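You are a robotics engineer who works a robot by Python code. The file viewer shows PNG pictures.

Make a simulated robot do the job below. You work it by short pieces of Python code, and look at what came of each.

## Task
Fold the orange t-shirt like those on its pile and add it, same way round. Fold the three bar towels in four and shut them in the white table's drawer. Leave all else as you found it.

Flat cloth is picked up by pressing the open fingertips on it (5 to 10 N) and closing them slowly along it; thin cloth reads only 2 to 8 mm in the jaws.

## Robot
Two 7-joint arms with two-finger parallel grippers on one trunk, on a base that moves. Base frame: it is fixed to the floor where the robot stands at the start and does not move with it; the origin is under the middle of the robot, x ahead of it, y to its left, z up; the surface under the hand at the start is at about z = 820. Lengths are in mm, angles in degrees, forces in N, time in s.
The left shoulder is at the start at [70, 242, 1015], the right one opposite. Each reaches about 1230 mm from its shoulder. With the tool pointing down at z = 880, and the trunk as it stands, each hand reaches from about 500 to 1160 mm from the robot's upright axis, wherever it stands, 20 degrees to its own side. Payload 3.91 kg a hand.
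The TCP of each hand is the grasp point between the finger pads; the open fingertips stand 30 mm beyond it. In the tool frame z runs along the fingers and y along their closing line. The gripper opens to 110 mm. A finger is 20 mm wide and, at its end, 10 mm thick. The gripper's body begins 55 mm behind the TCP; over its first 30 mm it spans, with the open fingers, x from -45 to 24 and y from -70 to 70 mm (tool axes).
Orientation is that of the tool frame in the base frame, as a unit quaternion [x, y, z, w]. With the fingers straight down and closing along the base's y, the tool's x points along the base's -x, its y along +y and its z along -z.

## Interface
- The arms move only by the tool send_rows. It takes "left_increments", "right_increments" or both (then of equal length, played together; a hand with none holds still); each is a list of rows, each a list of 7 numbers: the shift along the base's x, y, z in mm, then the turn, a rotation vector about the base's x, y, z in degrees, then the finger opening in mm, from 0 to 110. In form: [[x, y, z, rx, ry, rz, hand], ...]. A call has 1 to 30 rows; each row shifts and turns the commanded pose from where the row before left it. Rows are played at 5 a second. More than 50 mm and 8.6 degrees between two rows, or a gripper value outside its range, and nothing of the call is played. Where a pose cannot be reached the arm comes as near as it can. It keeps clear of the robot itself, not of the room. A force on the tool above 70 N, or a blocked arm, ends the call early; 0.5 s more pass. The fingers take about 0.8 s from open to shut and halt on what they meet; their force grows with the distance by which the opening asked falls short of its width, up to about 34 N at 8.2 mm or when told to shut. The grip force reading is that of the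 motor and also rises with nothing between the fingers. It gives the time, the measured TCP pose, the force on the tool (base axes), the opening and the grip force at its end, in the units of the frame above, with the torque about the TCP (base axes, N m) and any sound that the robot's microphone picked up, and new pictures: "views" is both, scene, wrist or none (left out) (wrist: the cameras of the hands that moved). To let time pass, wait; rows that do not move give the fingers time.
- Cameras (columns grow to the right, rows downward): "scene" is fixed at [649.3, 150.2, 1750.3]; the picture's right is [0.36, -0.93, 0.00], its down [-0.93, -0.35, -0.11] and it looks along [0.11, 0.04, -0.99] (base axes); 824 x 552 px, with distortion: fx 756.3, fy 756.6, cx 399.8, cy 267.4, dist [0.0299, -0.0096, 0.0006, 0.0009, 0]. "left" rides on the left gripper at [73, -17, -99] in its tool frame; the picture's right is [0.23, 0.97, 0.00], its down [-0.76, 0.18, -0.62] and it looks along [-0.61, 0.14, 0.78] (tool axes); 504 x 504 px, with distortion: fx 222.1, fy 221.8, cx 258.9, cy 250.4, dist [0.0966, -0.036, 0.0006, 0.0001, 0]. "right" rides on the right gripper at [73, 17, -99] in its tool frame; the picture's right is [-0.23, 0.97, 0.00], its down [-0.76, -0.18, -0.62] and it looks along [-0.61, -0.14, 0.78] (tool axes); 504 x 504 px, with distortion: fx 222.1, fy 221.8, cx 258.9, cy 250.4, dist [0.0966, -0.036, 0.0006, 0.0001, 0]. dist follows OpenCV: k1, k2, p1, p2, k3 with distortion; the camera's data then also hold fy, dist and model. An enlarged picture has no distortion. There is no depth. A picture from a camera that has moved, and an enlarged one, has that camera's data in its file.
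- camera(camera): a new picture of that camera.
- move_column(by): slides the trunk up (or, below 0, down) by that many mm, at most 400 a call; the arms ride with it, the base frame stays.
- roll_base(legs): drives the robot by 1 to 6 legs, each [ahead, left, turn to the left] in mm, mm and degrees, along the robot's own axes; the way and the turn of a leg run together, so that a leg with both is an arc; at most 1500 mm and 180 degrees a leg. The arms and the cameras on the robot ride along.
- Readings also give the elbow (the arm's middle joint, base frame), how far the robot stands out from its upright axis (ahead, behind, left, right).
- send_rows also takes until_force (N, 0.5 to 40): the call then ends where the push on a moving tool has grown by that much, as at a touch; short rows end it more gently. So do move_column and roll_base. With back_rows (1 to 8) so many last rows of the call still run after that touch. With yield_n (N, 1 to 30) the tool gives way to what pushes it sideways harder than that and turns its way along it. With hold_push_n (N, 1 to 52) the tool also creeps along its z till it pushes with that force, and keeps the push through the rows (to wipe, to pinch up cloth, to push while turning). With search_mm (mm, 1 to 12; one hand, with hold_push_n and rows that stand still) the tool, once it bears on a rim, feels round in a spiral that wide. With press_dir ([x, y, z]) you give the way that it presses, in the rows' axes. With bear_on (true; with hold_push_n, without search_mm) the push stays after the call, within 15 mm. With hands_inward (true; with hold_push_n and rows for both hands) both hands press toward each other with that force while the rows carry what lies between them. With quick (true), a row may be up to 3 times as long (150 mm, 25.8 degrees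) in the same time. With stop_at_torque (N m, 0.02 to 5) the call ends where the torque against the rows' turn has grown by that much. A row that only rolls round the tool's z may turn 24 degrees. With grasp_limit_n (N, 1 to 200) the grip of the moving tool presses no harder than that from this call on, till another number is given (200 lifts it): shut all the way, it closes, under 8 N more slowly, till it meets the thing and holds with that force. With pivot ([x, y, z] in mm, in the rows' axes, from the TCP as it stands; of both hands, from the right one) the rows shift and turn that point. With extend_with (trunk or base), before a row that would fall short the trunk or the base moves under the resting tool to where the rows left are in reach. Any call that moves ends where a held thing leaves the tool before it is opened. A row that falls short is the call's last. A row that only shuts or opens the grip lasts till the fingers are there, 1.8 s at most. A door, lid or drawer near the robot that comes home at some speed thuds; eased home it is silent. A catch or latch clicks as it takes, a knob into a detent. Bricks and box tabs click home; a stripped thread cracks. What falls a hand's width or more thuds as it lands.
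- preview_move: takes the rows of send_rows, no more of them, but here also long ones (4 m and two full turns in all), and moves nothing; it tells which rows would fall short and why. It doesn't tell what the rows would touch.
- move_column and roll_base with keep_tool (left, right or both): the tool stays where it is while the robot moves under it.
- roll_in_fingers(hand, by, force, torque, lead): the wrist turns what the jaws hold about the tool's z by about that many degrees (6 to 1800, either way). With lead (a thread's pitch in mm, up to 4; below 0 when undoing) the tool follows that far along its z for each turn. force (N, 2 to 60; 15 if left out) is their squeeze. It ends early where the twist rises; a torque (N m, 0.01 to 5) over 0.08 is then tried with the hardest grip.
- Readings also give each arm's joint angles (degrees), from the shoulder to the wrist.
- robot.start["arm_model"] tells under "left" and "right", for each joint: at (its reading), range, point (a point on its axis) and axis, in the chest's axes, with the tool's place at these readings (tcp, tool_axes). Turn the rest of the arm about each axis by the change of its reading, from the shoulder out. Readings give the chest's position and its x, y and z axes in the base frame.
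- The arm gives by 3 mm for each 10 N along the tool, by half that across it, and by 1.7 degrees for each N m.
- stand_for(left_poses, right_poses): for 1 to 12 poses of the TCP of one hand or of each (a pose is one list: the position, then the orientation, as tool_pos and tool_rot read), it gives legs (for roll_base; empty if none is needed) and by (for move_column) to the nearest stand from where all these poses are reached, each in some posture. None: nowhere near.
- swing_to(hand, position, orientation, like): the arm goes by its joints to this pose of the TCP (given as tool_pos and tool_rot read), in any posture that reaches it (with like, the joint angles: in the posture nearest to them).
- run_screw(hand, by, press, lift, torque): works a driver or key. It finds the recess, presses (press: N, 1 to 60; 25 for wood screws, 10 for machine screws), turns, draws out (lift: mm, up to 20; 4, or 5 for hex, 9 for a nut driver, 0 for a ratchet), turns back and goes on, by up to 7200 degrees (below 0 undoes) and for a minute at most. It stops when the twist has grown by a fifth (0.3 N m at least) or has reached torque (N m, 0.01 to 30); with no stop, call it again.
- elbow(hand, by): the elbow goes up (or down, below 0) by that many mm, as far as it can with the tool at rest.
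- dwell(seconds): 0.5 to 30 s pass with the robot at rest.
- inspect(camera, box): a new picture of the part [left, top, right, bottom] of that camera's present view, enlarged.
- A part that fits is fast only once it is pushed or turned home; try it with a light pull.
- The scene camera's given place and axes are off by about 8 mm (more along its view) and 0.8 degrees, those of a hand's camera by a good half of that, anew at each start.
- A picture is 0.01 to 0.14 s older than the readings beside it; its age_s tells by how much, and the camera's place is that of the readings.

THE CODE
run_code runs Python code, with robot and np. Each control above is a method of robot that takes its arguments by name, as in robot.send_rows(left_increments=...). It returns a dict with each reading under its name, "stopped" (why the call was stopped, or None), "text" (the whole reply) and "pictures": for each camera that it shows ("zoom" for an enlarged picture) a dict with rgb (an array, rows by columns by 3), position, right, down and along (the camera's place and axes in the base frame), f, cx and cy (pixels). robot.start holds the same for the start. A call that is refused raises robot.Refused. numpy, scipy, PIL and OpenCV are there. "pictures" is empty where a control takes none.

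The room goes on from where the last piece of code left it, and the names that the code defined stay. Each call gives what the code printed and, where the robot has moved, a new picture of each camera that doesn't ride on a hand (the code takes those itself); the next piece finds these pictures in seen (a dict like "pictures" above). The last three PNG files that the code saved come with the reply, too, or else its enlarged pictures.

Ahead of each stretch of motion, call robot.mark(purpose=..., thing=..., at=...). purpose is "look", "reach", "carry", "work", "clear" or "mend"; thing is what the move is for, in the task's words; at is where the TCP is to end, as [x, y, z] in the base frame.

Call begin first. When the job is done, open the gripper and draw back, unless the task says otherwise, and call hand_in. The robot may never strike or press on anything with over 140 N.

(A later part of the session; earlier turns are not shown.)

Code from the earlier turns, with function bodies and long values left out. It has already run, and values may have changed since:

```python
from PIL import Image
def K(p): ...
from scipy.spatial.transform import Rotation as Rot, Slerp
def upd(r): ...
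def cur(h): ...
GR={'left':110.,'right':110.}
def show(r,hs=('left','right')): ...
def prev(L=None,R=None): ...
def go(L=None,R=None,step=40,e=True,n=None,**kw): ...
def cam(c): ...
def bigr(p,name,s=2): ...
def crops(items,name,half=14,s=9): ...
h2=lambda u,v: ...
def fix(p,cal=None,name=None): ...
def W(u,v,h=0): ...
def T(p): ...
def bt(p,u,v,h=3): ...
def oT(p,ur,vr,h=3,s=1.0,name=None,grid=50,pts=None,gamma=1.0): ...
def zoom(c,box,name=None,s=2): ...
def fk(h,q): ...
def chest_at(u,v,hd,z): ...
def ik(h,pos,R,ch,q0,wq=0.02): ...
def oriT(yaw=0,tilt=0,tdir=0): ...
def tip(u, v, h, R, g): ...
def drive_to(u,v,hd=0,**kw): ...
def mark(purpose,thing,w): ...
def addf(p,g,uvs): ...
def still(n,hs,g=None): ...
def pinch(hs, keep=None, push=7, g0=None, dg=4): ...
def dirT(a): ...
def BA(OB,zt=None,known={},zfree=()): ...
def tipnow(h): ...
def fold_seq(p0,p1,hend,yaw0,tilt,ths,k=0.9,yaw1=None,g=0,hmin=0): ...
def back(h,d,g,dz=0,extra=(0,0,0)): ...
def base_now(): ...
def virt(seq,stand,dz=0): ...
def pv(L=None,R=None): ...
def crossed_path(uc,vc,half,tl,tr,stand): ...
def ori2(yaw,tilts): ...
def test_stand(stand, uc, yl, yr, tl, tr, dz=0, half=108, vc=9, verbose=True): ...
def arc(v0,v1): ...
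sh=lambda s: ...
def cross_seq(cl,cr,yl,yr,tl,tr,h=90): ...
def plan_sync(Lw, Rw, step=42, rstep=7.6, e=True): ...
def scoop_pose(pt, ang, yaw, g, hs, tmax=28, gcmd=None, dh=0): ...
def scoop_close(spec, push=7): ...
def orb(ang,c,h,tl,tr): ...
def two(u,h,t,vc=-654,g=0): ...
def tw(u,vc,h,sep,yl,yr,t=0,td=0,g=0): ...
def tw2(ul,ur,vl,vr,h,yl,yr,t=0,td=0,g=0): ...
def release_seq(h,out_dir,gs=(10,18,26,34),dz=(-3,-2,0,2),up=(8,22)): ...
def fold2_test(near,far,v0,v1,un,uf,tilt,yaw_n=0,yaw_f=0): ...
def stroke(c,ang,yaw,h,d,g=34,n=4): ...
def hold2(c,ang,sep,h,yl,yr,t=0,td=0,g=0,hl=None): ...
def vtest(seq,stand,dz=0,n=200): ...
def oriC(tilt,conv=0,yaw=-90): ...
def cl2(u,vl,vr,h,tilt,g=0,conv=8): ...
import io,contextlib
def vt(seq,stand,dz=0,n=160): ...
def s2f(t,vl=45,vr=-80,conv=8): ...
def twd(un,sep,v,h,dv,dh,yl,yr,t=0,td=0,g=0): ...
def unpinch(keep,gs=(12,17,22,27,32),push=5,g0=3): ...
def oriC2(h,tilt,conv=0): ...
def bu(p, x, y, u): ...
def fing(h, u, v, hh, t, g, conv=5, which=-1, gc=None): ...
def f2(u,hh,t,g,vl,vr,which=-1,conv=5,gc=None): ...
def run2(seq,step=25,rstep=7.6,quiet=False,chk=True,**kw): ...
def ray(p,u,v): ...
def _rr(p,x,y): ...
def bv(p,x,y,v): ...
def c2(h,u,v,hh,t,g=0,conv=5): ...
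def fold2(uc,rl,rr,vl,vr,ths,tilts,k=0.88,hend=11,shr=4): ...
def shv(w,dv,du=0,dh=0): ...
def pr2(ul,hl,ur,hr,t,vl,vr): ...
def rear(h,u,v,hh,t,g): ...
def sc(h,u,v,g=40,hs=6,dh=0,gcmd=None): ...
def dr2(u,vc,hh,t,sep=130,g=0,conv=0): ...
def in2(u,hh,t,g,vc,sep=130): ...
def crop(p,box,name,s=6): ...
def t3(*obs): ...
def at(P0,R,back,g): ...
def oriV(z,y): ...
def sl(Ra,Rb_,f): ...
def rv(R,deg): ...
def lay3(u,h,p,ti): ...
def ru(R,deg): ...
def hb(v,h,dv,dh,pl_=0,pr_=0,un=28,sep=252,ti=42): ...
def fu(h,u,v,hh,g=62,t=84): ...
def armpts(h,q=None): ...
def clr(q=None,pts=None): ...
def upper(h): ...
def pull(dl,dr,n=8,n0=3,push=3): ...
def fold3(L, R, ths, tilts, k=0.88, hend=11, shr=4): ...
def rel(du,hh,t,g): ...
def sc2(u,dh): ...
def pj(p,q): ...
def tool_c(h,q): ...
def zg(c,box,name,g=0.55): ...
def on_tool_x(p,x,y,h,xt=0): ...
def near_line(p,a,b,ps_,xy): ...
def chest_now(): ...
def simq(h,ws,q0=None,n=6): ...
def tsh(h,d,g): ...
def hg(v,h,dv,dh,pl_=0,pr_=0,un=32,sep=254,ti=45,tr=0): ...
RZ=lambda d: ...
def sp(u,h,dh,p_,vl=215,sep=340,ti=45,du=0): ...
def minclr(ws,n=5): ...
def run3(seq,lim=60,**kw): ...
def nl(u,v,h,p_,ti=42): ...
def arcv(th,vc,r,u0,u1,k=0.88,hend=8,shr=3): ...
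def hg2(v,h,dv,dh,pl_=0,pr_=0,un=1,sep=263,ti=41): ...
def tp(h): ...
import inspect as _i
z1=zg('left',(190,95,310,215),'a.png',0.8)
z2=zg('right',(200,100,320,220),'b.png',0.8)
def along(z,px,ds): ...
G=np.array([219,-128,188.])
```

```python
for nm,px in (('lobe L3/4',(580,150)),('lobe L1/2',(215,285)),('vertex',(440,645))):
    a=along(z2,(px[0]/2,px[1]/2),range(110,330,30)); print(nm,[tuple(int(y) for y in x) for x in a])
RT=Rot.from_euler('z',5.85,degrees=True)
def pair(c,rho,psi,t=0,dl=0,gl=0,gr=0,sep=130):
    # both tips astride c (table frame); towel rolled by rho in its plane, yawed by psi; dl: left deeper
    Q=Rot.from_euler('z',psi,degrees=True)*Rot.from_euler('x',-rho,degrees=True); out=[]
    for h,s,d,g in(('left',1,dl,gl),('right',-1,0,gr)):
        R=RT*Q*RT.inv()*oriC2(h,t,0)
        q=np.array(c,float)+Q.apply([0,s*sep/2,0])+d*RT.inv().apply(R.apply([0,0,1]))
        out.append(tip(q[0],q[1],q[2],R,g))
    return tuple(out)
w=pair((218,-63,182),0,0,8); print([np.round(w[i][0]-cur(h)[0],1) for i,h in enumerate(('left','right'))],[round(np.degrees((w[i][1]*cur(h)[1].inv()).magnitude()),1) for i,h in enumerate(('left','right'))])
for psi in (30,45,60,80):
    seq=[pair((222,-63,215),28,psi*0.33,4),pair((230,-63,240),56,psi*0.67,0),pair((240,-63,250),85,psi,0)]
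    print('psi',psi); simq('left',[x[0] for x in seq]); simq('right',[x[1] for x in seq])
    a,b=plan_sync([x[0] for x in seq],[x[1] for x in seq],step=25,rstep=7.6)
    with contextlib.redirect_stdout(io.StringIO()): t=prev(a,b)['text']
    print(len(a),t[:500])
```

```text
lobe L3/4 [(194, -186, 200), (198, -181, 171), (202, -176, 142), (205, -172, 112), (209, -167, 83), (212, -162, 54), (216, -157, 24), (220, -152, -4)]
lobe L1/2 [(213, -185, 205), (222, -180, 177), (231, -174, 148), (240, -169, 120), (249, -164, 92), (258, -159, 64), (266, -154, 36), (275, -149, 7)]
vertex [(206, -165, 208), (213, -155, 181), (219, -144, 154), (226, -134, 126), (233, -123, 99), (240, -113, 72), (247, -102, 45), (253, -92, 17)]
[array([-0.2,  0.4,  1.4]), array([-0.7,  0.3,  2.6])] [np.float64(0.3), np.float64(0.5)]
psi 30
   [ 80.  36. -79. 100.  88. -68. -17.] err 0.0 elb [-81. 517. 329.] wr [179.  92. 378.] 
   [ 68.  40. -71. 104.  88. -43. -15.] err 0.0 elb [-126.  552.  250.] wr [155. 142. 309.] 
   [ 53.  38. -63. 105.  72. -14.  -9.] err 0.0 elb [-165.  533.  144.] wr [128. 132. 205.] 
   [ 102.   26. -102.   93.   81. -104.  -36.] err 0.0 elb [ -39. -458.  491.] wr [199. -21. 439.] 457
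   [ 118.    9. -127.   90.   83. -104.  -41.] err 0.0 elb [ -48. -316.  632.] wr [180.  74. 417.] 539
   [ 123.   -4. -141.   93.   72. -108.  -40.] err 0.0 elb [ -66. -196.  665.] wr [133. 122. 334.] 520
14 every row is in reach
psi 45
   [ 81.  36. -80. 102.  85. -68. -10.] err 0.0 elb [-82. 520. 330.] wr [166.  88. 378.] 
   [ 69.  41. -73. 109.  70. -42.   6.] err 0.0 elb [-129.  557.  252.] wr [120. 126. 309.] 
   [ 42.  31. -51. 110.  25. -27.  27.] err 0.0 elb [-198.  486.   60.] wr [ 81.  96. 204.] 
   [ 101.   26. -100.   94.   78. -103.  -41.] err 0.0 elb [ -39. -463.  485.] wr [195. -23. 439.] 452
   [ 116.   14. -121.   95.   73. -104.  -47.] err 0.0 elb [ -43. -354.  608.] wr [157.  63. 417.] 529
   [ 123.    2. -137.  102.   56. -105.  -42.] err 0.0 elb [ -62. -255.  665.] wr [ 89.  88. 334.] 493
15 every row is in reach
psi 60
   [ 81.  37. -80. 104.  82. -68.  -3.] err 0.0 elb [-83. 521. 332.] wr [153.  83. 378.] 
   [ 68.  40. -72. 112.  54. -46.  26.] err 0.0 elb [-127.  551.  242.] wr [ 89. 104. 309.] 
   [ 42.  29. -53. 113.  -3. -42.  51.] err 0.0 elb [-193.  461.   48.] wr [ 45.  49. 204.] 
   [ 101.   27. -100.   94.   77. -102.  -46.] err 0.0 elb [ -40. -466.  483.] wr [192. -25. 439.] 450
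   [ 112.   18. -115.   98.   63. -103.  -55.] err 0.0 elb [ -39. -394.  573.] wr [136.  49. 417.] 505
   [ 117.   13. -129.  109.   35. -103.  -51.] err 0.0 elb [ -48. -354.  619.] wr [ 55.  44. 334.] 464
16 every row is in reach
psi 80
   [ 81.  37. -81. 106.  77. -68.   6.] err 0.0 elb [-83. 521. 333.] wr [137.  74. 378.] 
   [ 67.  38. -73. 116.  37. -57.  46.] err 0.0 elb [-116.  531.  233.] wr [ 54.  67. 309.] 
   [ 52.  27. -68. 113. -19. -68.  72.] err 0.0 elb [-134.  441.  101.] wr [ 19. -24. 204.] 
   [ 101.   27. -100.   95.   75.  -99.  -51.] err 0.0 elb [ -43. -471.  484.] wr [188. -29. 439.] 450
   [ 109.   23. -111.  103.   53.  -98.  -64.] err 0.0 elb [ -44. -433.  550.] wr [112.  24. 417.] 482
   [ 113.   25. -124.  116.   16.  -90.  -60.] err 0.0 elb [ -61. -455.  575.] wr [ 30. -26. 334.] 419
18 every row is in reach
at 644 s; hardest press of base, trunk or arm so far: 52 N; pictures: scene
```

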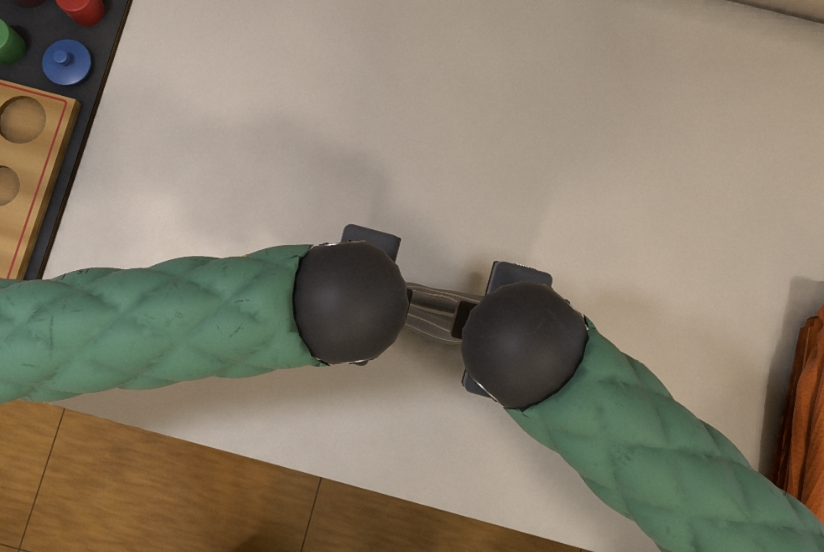

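```python
seq=[pair((224,-63,218),30,24,4),pair((236,-63,250),60,50,0),pair((250,-63,268),88,76,0)]
simq('left',[x[0] for x in seq])
mark('mend','grey bar towel',seq[-1][0])
r=run3(seq,lim=60,step=22,rstep=6.5)
pl=cam('left'); pr=cam('right')
Image.fromarray(np.hstack([(255*(np.asarray(x['rgb'])/255.)**0.7).astype(np.uint8) for x in (pl,pr)])).resize((1512,756),Image.LANCZOS).save('a.png')
z1=zg('left',(170,100,360,290),'b.png',0.7); z2=zg('right',(160,100,350,290),'c.png',0.7)
```

```text
[ 80.  37. -80. 105.  79. -66.   3.] err 0.0 elb [-86. 525. 328.] wr [142.  82. 376.] 
   [ 65.  38. -70. 115.  38. -51.  41.] err 0.0 elb [-126.  535.  218.] wr [ 65.  80. 304.] 
   [ 47.  25. -61. 112. -20. -59.  67.] err 0.0 elb [-155.  432.   69.] wr [ 35.  -9. 211.] 
predicted clearance 392
t 648.1 stopped None
  left [712.2, 135.6, 1024.7] F [-0.2, -0.2, -0.1] open 2.0 gf 31.4 J [49.0, 26.2, -62.8, 112.8, -20.3, -60.5, 68.5] elb [294.0, 590.0, 902.0]
  right [717.5, 135.6, 1154.5] F [-0.5, 0.6, -0.7] open 4.3 gf 21.3 J [115.7, 22.5, -125.1, 115.5, 17.8, -94.0, -58.8] elb [465.0, -269.0, 1420.0]
  >> left joints allow a turn about the tool's z of: [230.0, -130.0] | right joints allow a turn about the tool's z of: [310.0, -130.0] | hardest press of base, trunk or arm so far: 52 N | stops so far: 2
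clearance (440, array([ 21., -89., 394.]), 598)
at 650 s; hardest press of base, trunk or arm so far: 52 N; pictures: scene, a.png, b.png, c.png
```

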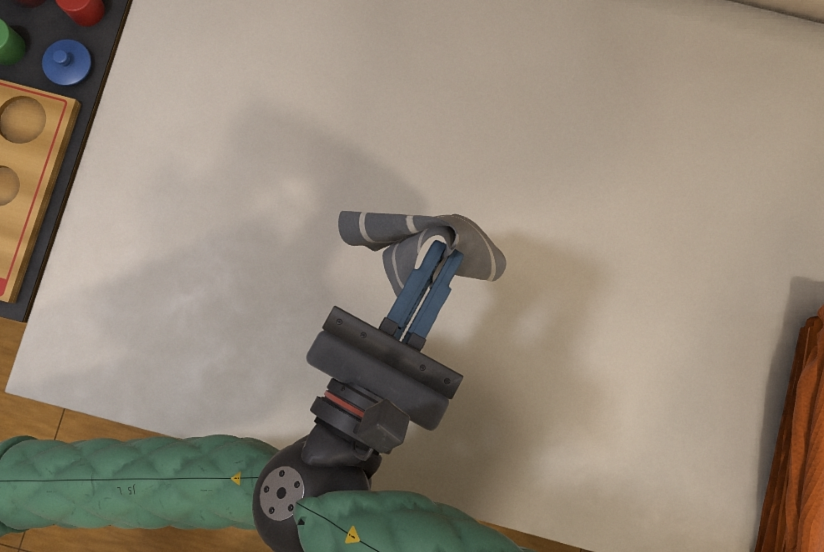

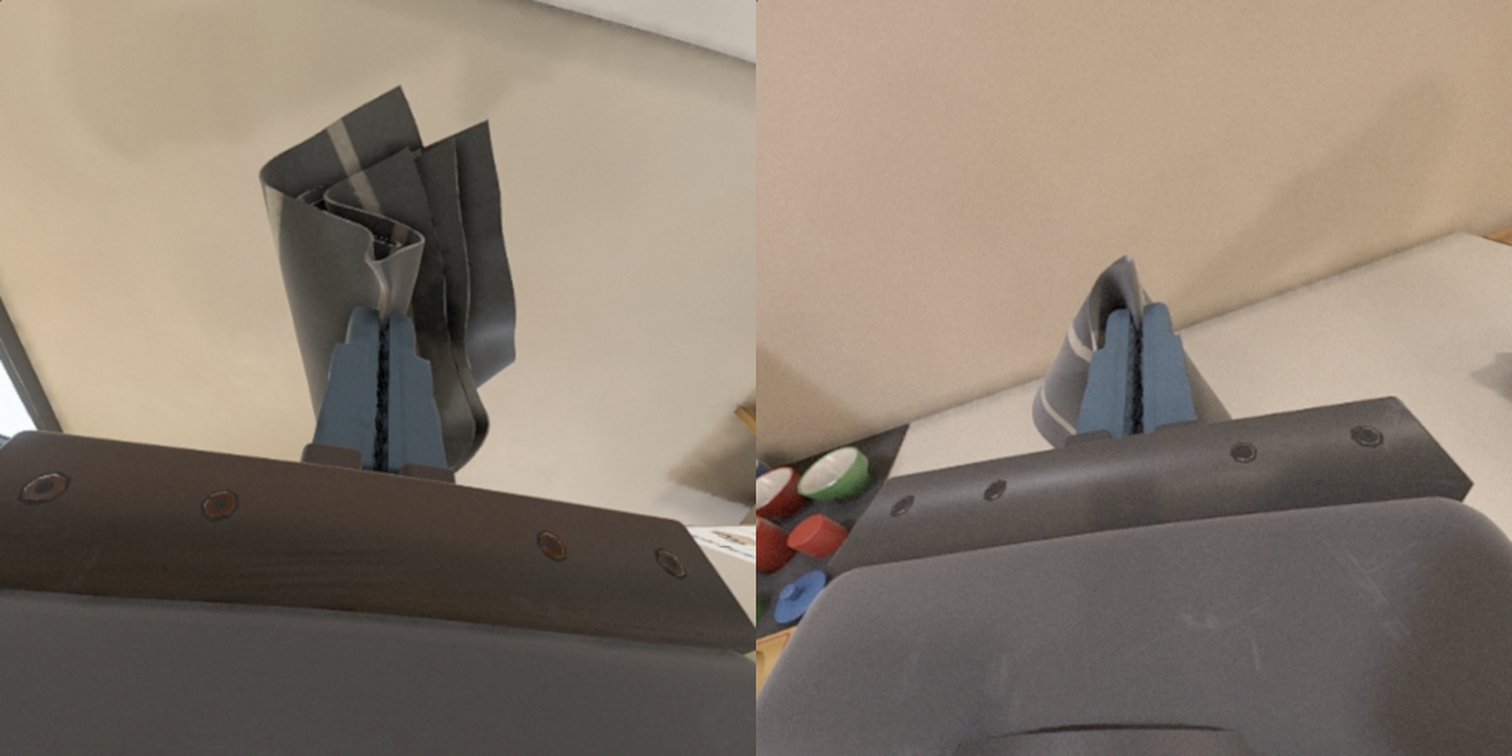

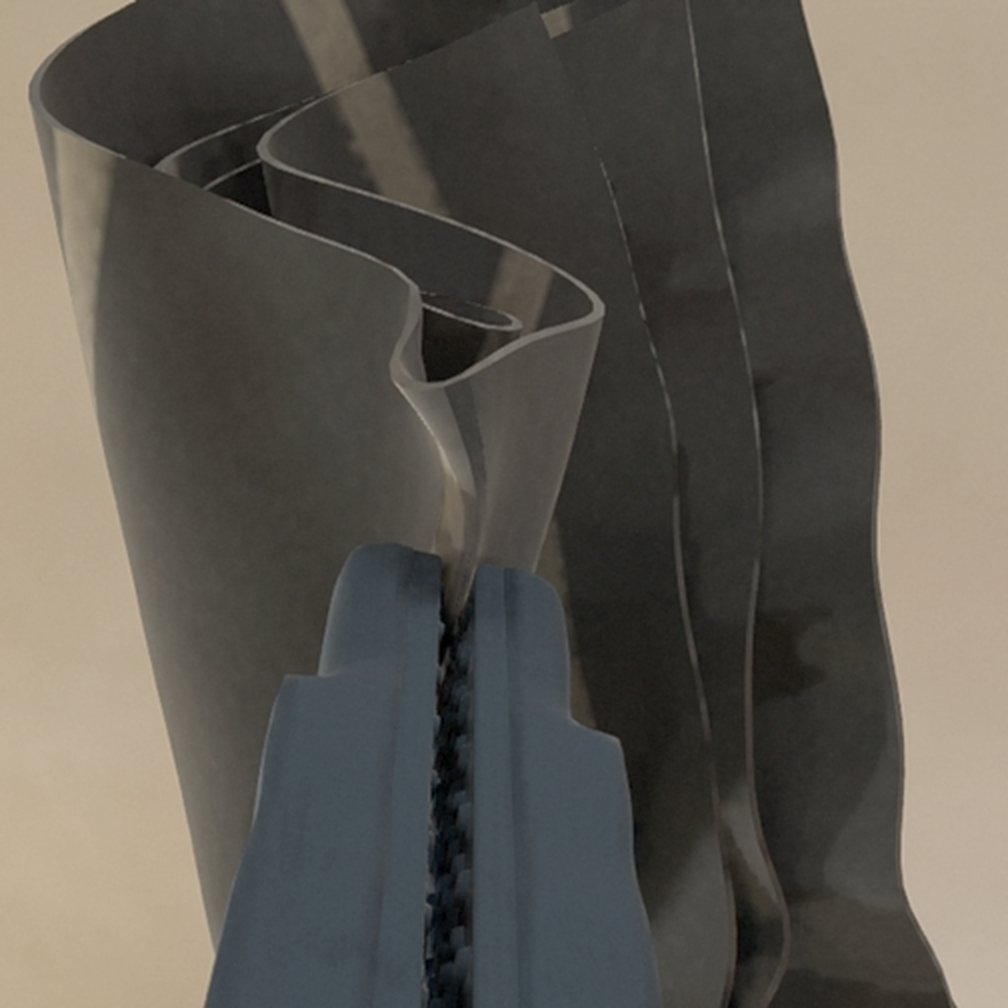

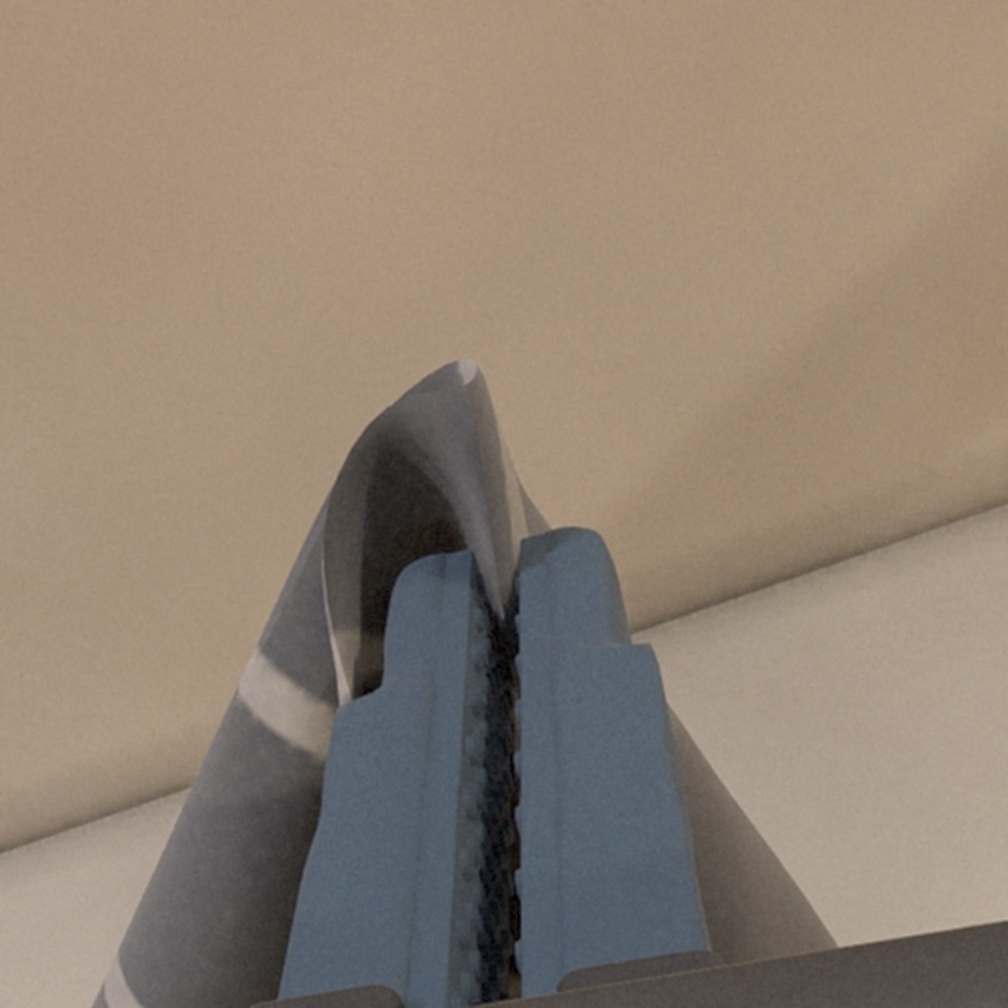

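```python
seq=[pair((242,-63,258),68,60,0),pair((234,-63,245),48,44,0)]
mark('mend','grey bar towel',seq[-1][0])
r=run3(seq,lim=60,step=22,rstep=6.5)
pl=cam('left'); pr=cam('right')
Image.fromarray(np.hstack([(255*(np.asarray(x['rgb'])/255.)**0.7).astype(np.uint8) for x in (pl,pr)])).resize((1512,756),Image.LANCZOS).save('a.png')
z1=zg('left',(170,70,360,260),'b.png',0.7); z2=zg('scene',(330,180,530,380),'c.png',0.6)
```

```text
predicted clearance 449
t 653.2 stopped None
  left [678.6, 171.6, 1036.3] F [-0.1, -0.4, 0.0] open 2.0 gf 31.2 J [72.5, 38.6, -73.9, 113.1, 56.0, -56.7, 30.6] elb [322.0, 695.0, 1094.0]
  right [744.2, 113.8, 1132.8] F [0.7, 1.5, -0.5] open 4.3 gf 21.1 J [108.4, 23.0, -108.0, 99.1, 62.9, -101.2, -61.4] elb [484.0, -267.0, 1368.0]
  >> left joints allow a turn about the tool's z of: [290.0, -190.0] | right joints allow a turn about the tool's z of: [240.0, -110.0] | hardest press of base, trunk or arm so far: 52 N | stops so far: 2
clearance (495, array([  57., -243.,  508.]), 546)
at 656 s; hardest press of base, trunk or arm so far: 52 N; pictures: scene, a.png, b.png, c.png
```

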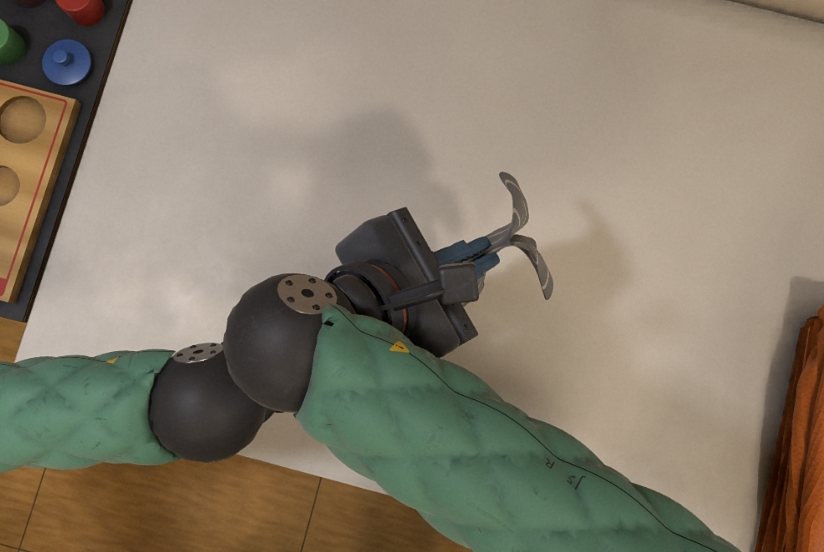

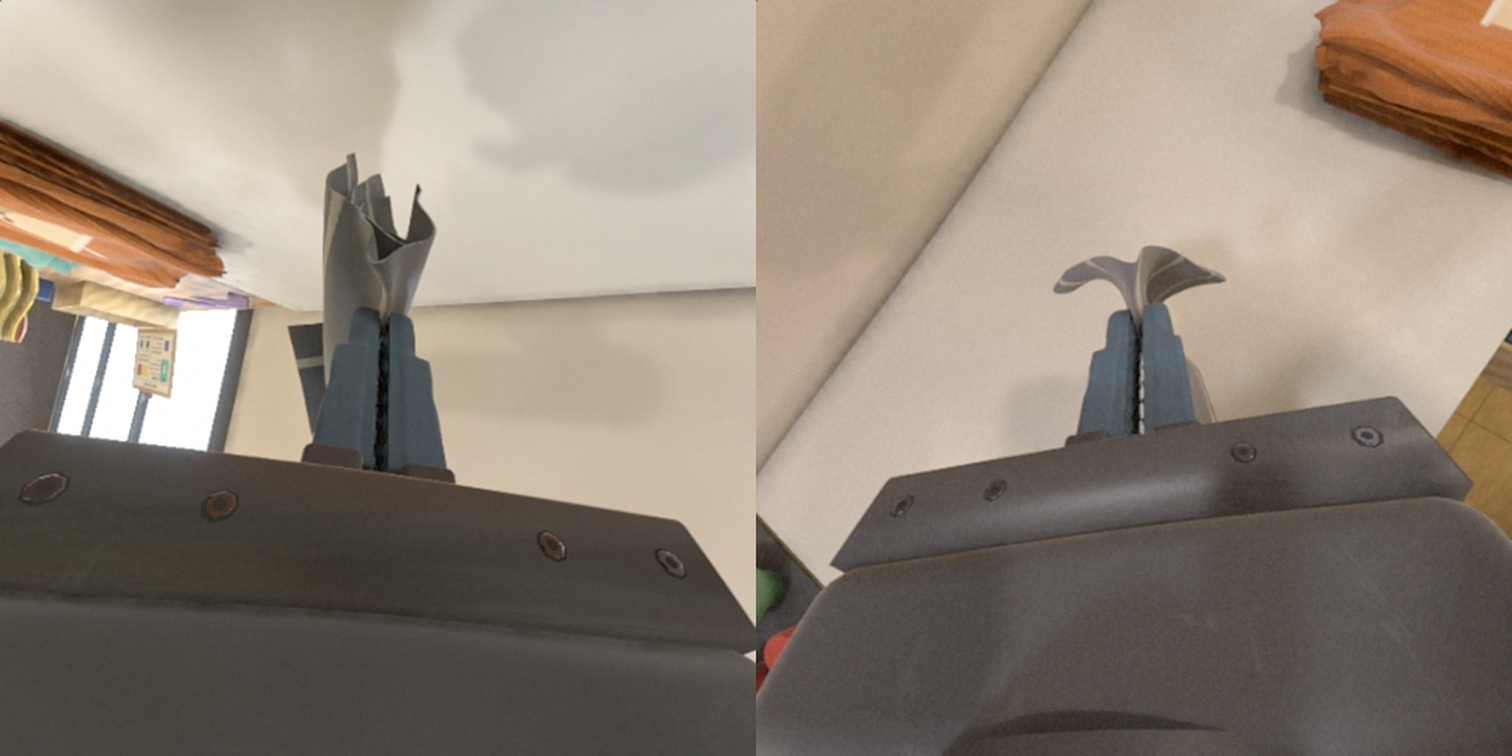

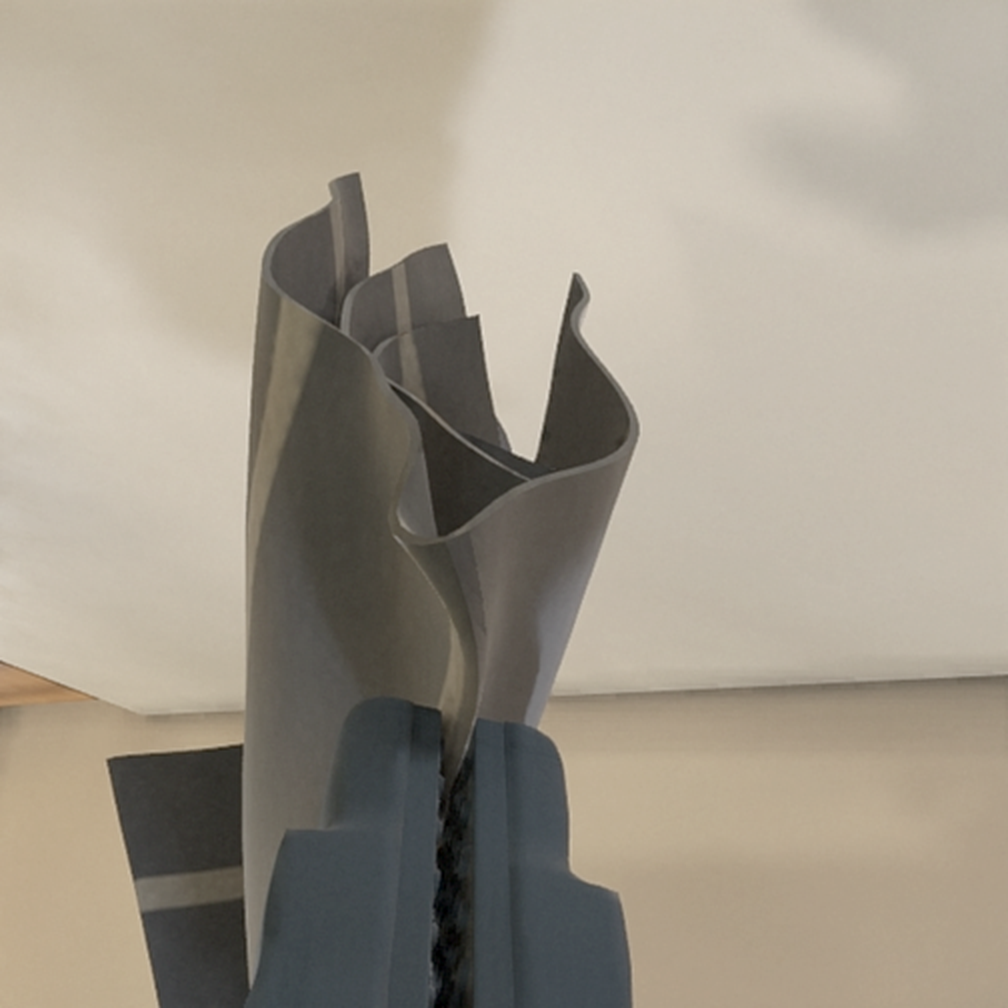

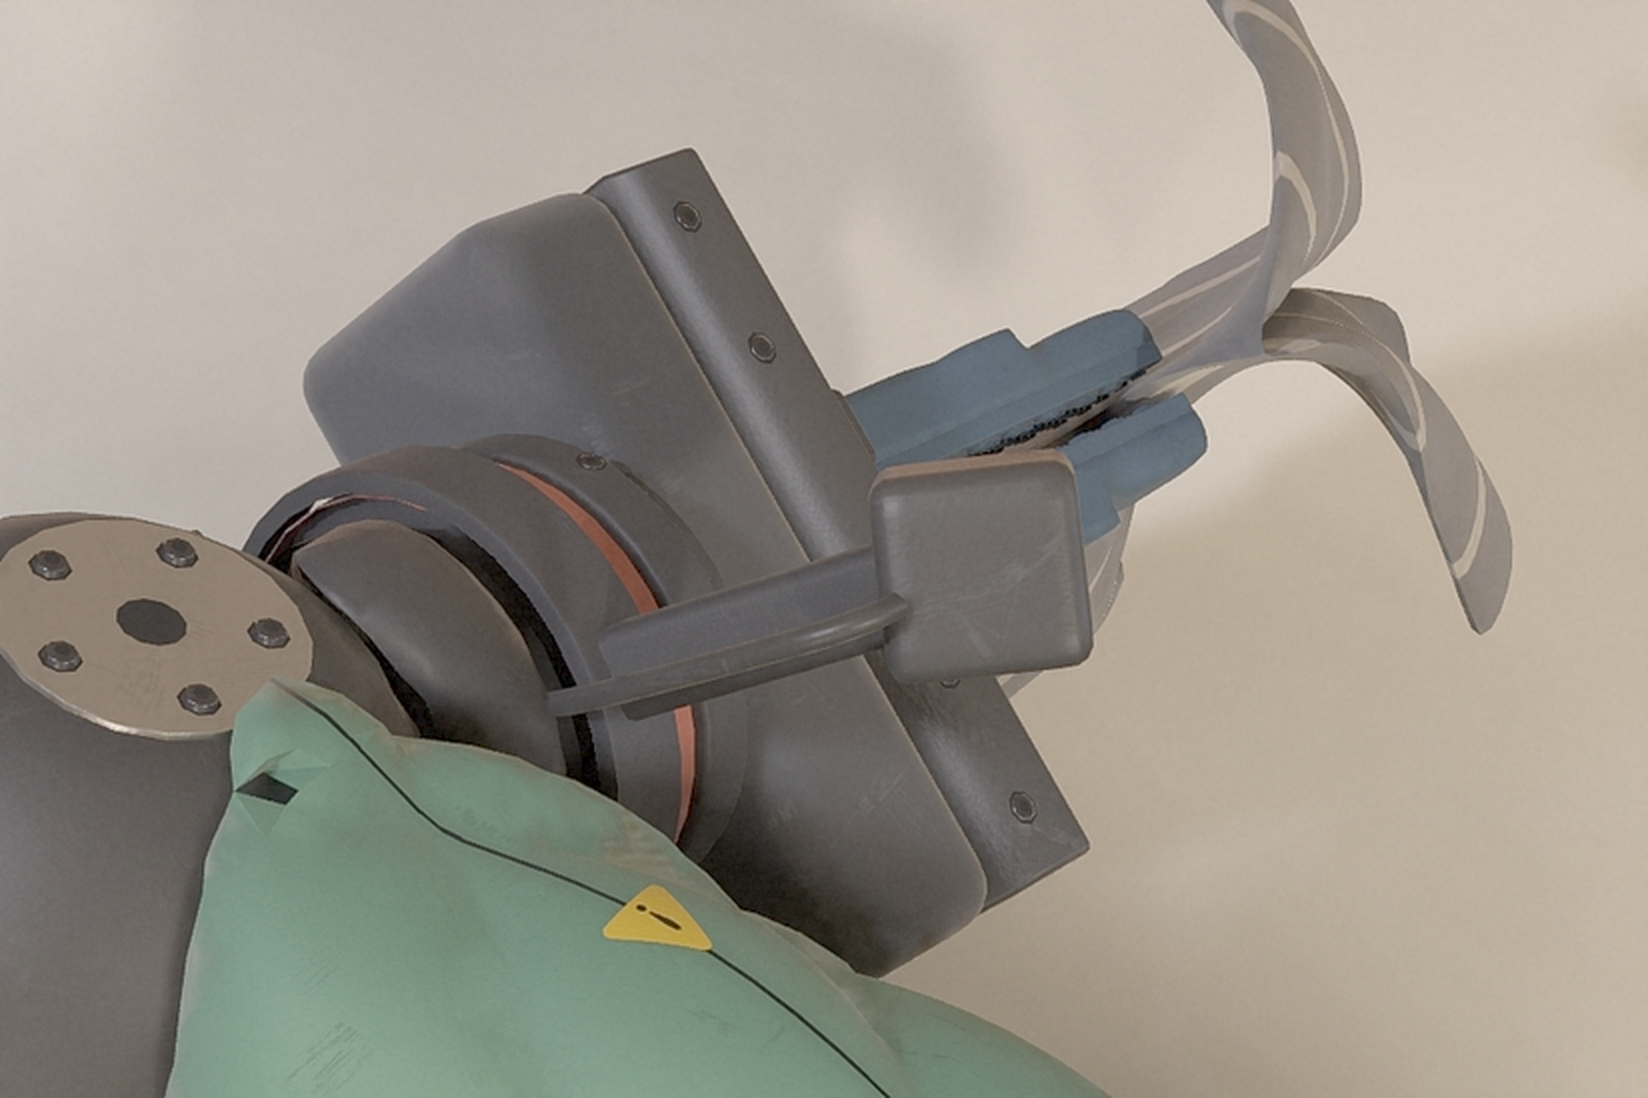

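```python
w=pair((234,-63,245),48,44,0,gl=56)
mark('mend','grey bar towel',w[0])
r=upd(robot.send_rows(left_increments=[[0,0,0,0,0,0,g] for g in (14.,28.,42.,56.,56.)])); GR['left']=56.; show(r)
pl=cam('left'); pr=cam('right')
Image.fromarray(np.hstack([(255*(np.asarray(x['rgb'])/255.)**0.7).astype(np.uint8) for x in (pl,pr)])).resize((1512,756),Image.LANCZOS).save('a.png')
z1=zg('left',(150,70,380,300),'b.png',0.7)
```

```text
t 657.5 stopped None
  left [678.3, 172.2, 1036.8] F [-0.3, -0.3, -0.1] open 56.6 gf 0.0 J [72.4, 38.7, -73.8, 113.2, 56.2, -56.6, 30.6] elb [321.0, 695.0, 1094.0]
  right [744.1, 114.4, 1132.8] F [-0.1, 0.6, -0.8] open 4.3 gf 21.0 J [108.4, 22.9, -108.0, 99.1, 62.9, -101.3, -61.4] elb [484.0, -267.0, 1369.0]
  >> left joints allow a turn about the tool's z of: [290.0, -190.0] | hardest press of base, trunk or arm so far: 52 N | stops so far: 2
at 660 s; hardest press of base, trunk or arm so far: 52 N; pictures: scene, a.png, b.png
```

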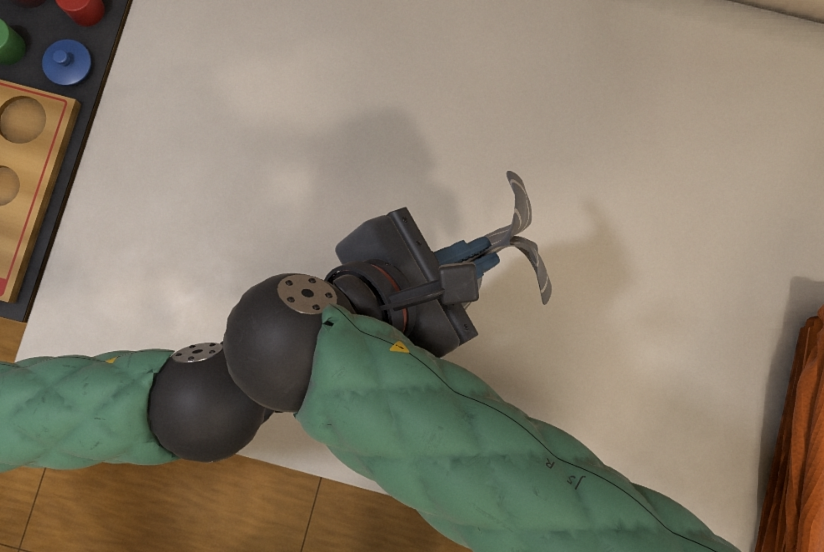

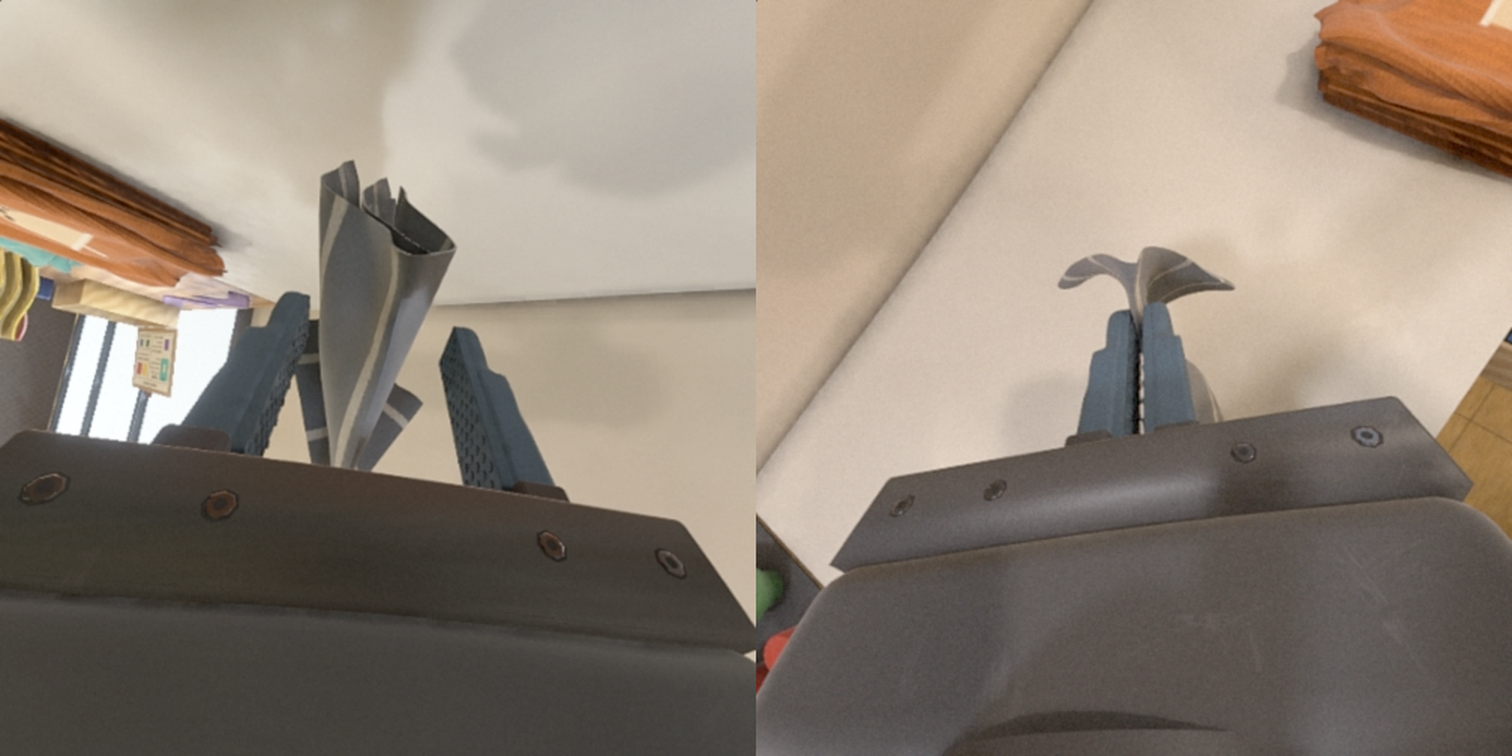

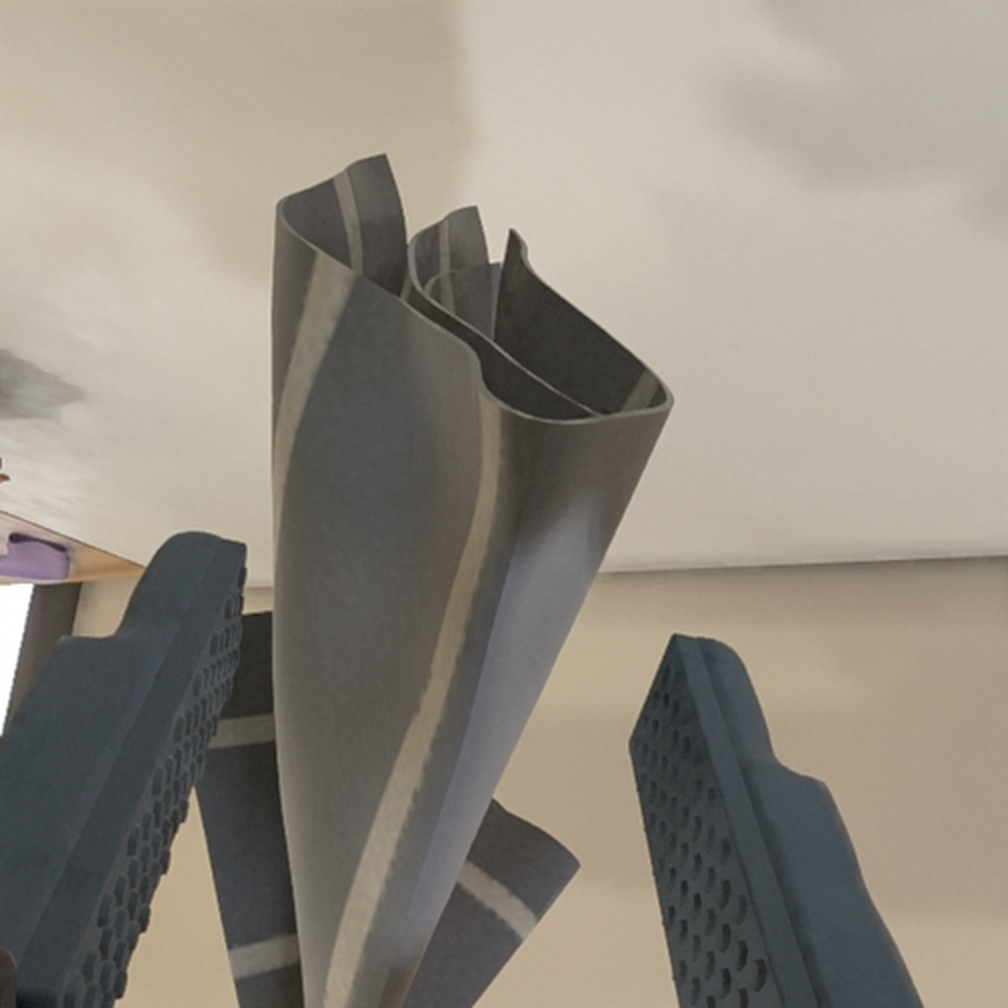

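```python
def QQ(rho,psi): return Rot.from_euler('z',psi,degrees=True)*Rot.from_euler('x',-rho,degrees=True)
def rpose(Vx,rho,psi,g=0,back=0):
    Q=QQ(rho,psi); q=np.array(Vx,float)+Q.apply([0,33,-18+back]); return tip(*q,RT*Q*RT.inv()*oriC2('right',0,0),g)
def lori(rho,psi):   # left hand square to the first crease, camera on the hem side
    return RT*QQ(90-rho,psi-180)*RT.inv()*oriC2('left',0,0)
def lpose(Vx,rho,psi,a,d,g,n=0):
    q=np.array(Vx,float)+QQ(rho,psi).apply([n,d,-a]); return tip(*q,lori(rho,psi),g)
def lorb(Vx,az,r,dh,rho,g):
    q=np.array(Vx,float)+[r*np.cos(np.radians(az)),r*np.sin(np.radians(az)),dh]
    return tip(*q,RT*QQ(rho,az-90)*RT.inv()*oriC2('left',0,0),g)
V0=tipnow('right')-QQ(48,44).apply([0,33,-18]); print(V0)
print(np.degrees((lorb(V0,134,96,-133,48,56)[1]*cur('left')[1].inv()).magnitude()),lorb(V0,134,96,-133,48,56)[0]-cur('left')[0])
V1=np.array([200,-50,315.])
print(RT.inv().apply(lori(48,135).apply([0,0,1])),QQ(48,135).apply([0,1,0]),RT.inv().apply(lori(48,135).apply([1,0,0])),QQ(48,135).apply([0,0,-1]))
Vf=lambda f:V0+(V1-V0)*f
seqA=[(lorb(V0,133,138,-98,48,58),rpose(V0,48,45)),(lorb(Vf(.33),106,142,-72,46,62),rpose(Vf(.33),48,70)),(lorb(Vf(.7),70,125,-10,44,68),rpose(Vf(.7),48,106)),(lpose(V1,48,135,50,-45,72),rpose(V1,48,135))]
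seqB=[(lpose(V1,48,135,42,48,72),rpose(V1,48,135)),(lpose(V1,48,135,85,45,12),rpose(V1,48,135)),(lpose(V1,70,135,80,22,0),rpose(V1,70,135)),(lpose(V1,90,135,80,22,0),rpose(V1,90,135))]
simq('left',[x[0] for x in seqA+seqB]); print(); simq('right',[x[1] for x in seqA+seqB])
a,b=plan_sync([x[0] for x in seqA+seqB],[x[1] for x in seqA+seqB],step=30,rstep=7.6); print(len(a)); _=prev(a,b)
```

```text
[ 269.4 -101.7  329.3]
0.2651764404187389 [-1.  -1.6 -0.4]
[-0.5 -0.5 -0.7] [-0.5 -0.5 -0.7] [ 0.5  0.5 -0.7] [ 0.5  0.5 -0.7]
   [ 74.  43. -72. 117.  61. -57.  29.] err 0.0 elb [-128.  573.  290.] wr [ 64. 119. 379.] 
   [ 74.  45. -67. 104.  96. -60. -20.] err 0.0 elb [-140.  587.  297.] wr [164. 204. 405.] 
   [ 79.  32. -63.  78. 116. -89. -62.] err 0.0 elb [-64. 488. 322.] wr [316. 195. 468.] 
   [  82.   22.  -66.   69.  119. -104.  -80.] err 0.0 elb [-24. 404. 344.] wr [352. 102. 478.] 
   [ 78.  23. -68.  78. 117. -97. -76.] err 0.0 elb [-32. 408. 301.] wr [303.  53. 415.] 
   [ 77.  23. -68.  74. 116. -98. -80.] err 0.0 elb [-34. 411. 294.] wr [327.  77. 388.] 
   [  85.   24.  -74.   78.  103. -100.  -79.] err 0.0 elb [-26. 415. 366.] wr [301.  51. 474.] 
   [  92.   23.  -80.   83.   90. -101.  -75.] err 0.0 elb [-24. 410. 418.] wr [257.   6. 513.] 

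   [ 108.   23. -108.   98.   62. -100.  -62.] err 0.0 elb [ -42. -432.  542.] wr [148.  20. 440.] 490
   [ 109.   29. -109.  110.   55.  -85.  -76.] err 0.0 elb [ -68. -490.  545.] wr [ 85. -26. 435.] 474
   [ 109.   40. -109.  117.   52.  -58. -103.] err 0.0 elb [-115. -573.  530.] wr [  55. -113.  430.] 441
   [ 111.   44. -112.  116.   71.  -35. -140.] err 0.0 elb [-144. -608.  529.] wr [  78. -172.  426.] 421
   [ 111.   44. -112.  116.   71.  -35. -140.] err 0.0 elb [-144. -608.  529.] wr [  78. -172.  426.] 421
   [ 111.   44. -112.  116.   71.  -35. -140.] err 0.0 elb [-144. -608.  529.] wr [  78. -172.  426.] 421
   [  91.   50.  -96.  118.   33.  -28. -120.] err 0.0 elb [-155. -643.  398.] wr [  58. -192.  353.] 340
   [  64.   48.  -72.  117.    0.  -22. -108.] err 0.0 elb [-179. -632.  236.] wr [  57. -193.  282.] 210
27
PREVIEW every row is in reach
at 663 s; hardest press of base, trunk or arm so far: 52 N; pictures: scene
```

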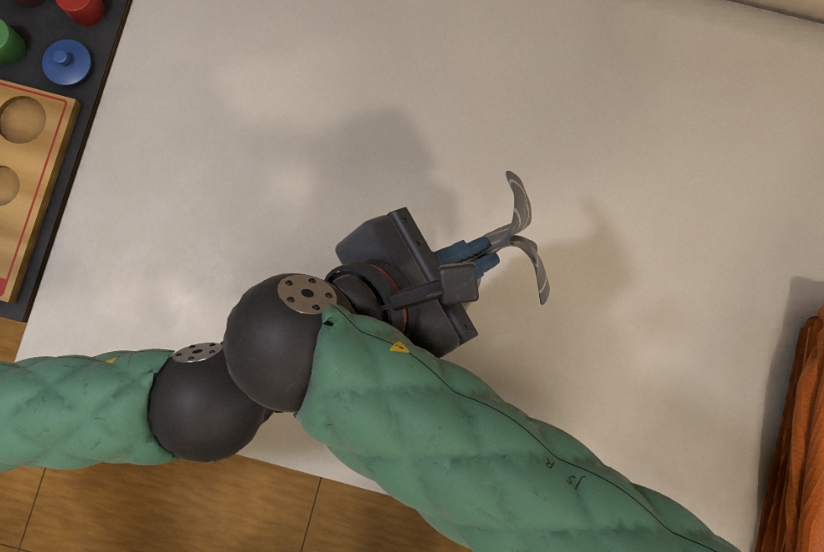

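```python
mark('mend','grey bar towel',seqA[-1][0])
r=run3(seqA,lim=100,step=30,rstep=6.5)
pl=cam('left'); pr=cam('right')
Image.fromarray(np.hstack([(255*(np.asarray(x['rgb'])/255.)**0.7).astype(np.uint8) for x in (pl,pr)])).resize((1512,756),Image.LANCZOS).save('a.png')
z1=zg('left',(110,60,410,360),'b.png',0.7); z2=zg('right',(140,110,380,350),'c.png',0.7)
```

```text
predicted clearance 421
t 668.7 stopped None
  left [748.8, 206.4, 1157.4] F [-0.5, 0.0, -0.4] open 72.5 gf 0.0 J [83.2, 23.2, -67.0, 70.8, 119.9, -102.6, -79.6] elb [416.0, 575.0, 1173.0]
  right [673.7, 114.7, 1118.4] F [-0.1, 0.4, -0.4] open 3.5 gf 34.2 J [111.2, 44.9, -111.9, 116.7, 70.2, -35.2, -138.7] elb [399.0, -456.0, 1354.0]
  >> left joints allow a turn about the tool's z of: [90.0, -270.0] | right joints allow a turn about the tool's z of: [330.0, -70.0] | hardest press of base, trunk or arm so far: 52 N | stops so far: 2
clearance (423, array([  99., -146.,  394.]), 530)
at 670 s; hardest press of base, trunk or arm so far: 52 N; pictures: scene, a.png, b.png, c.png
```

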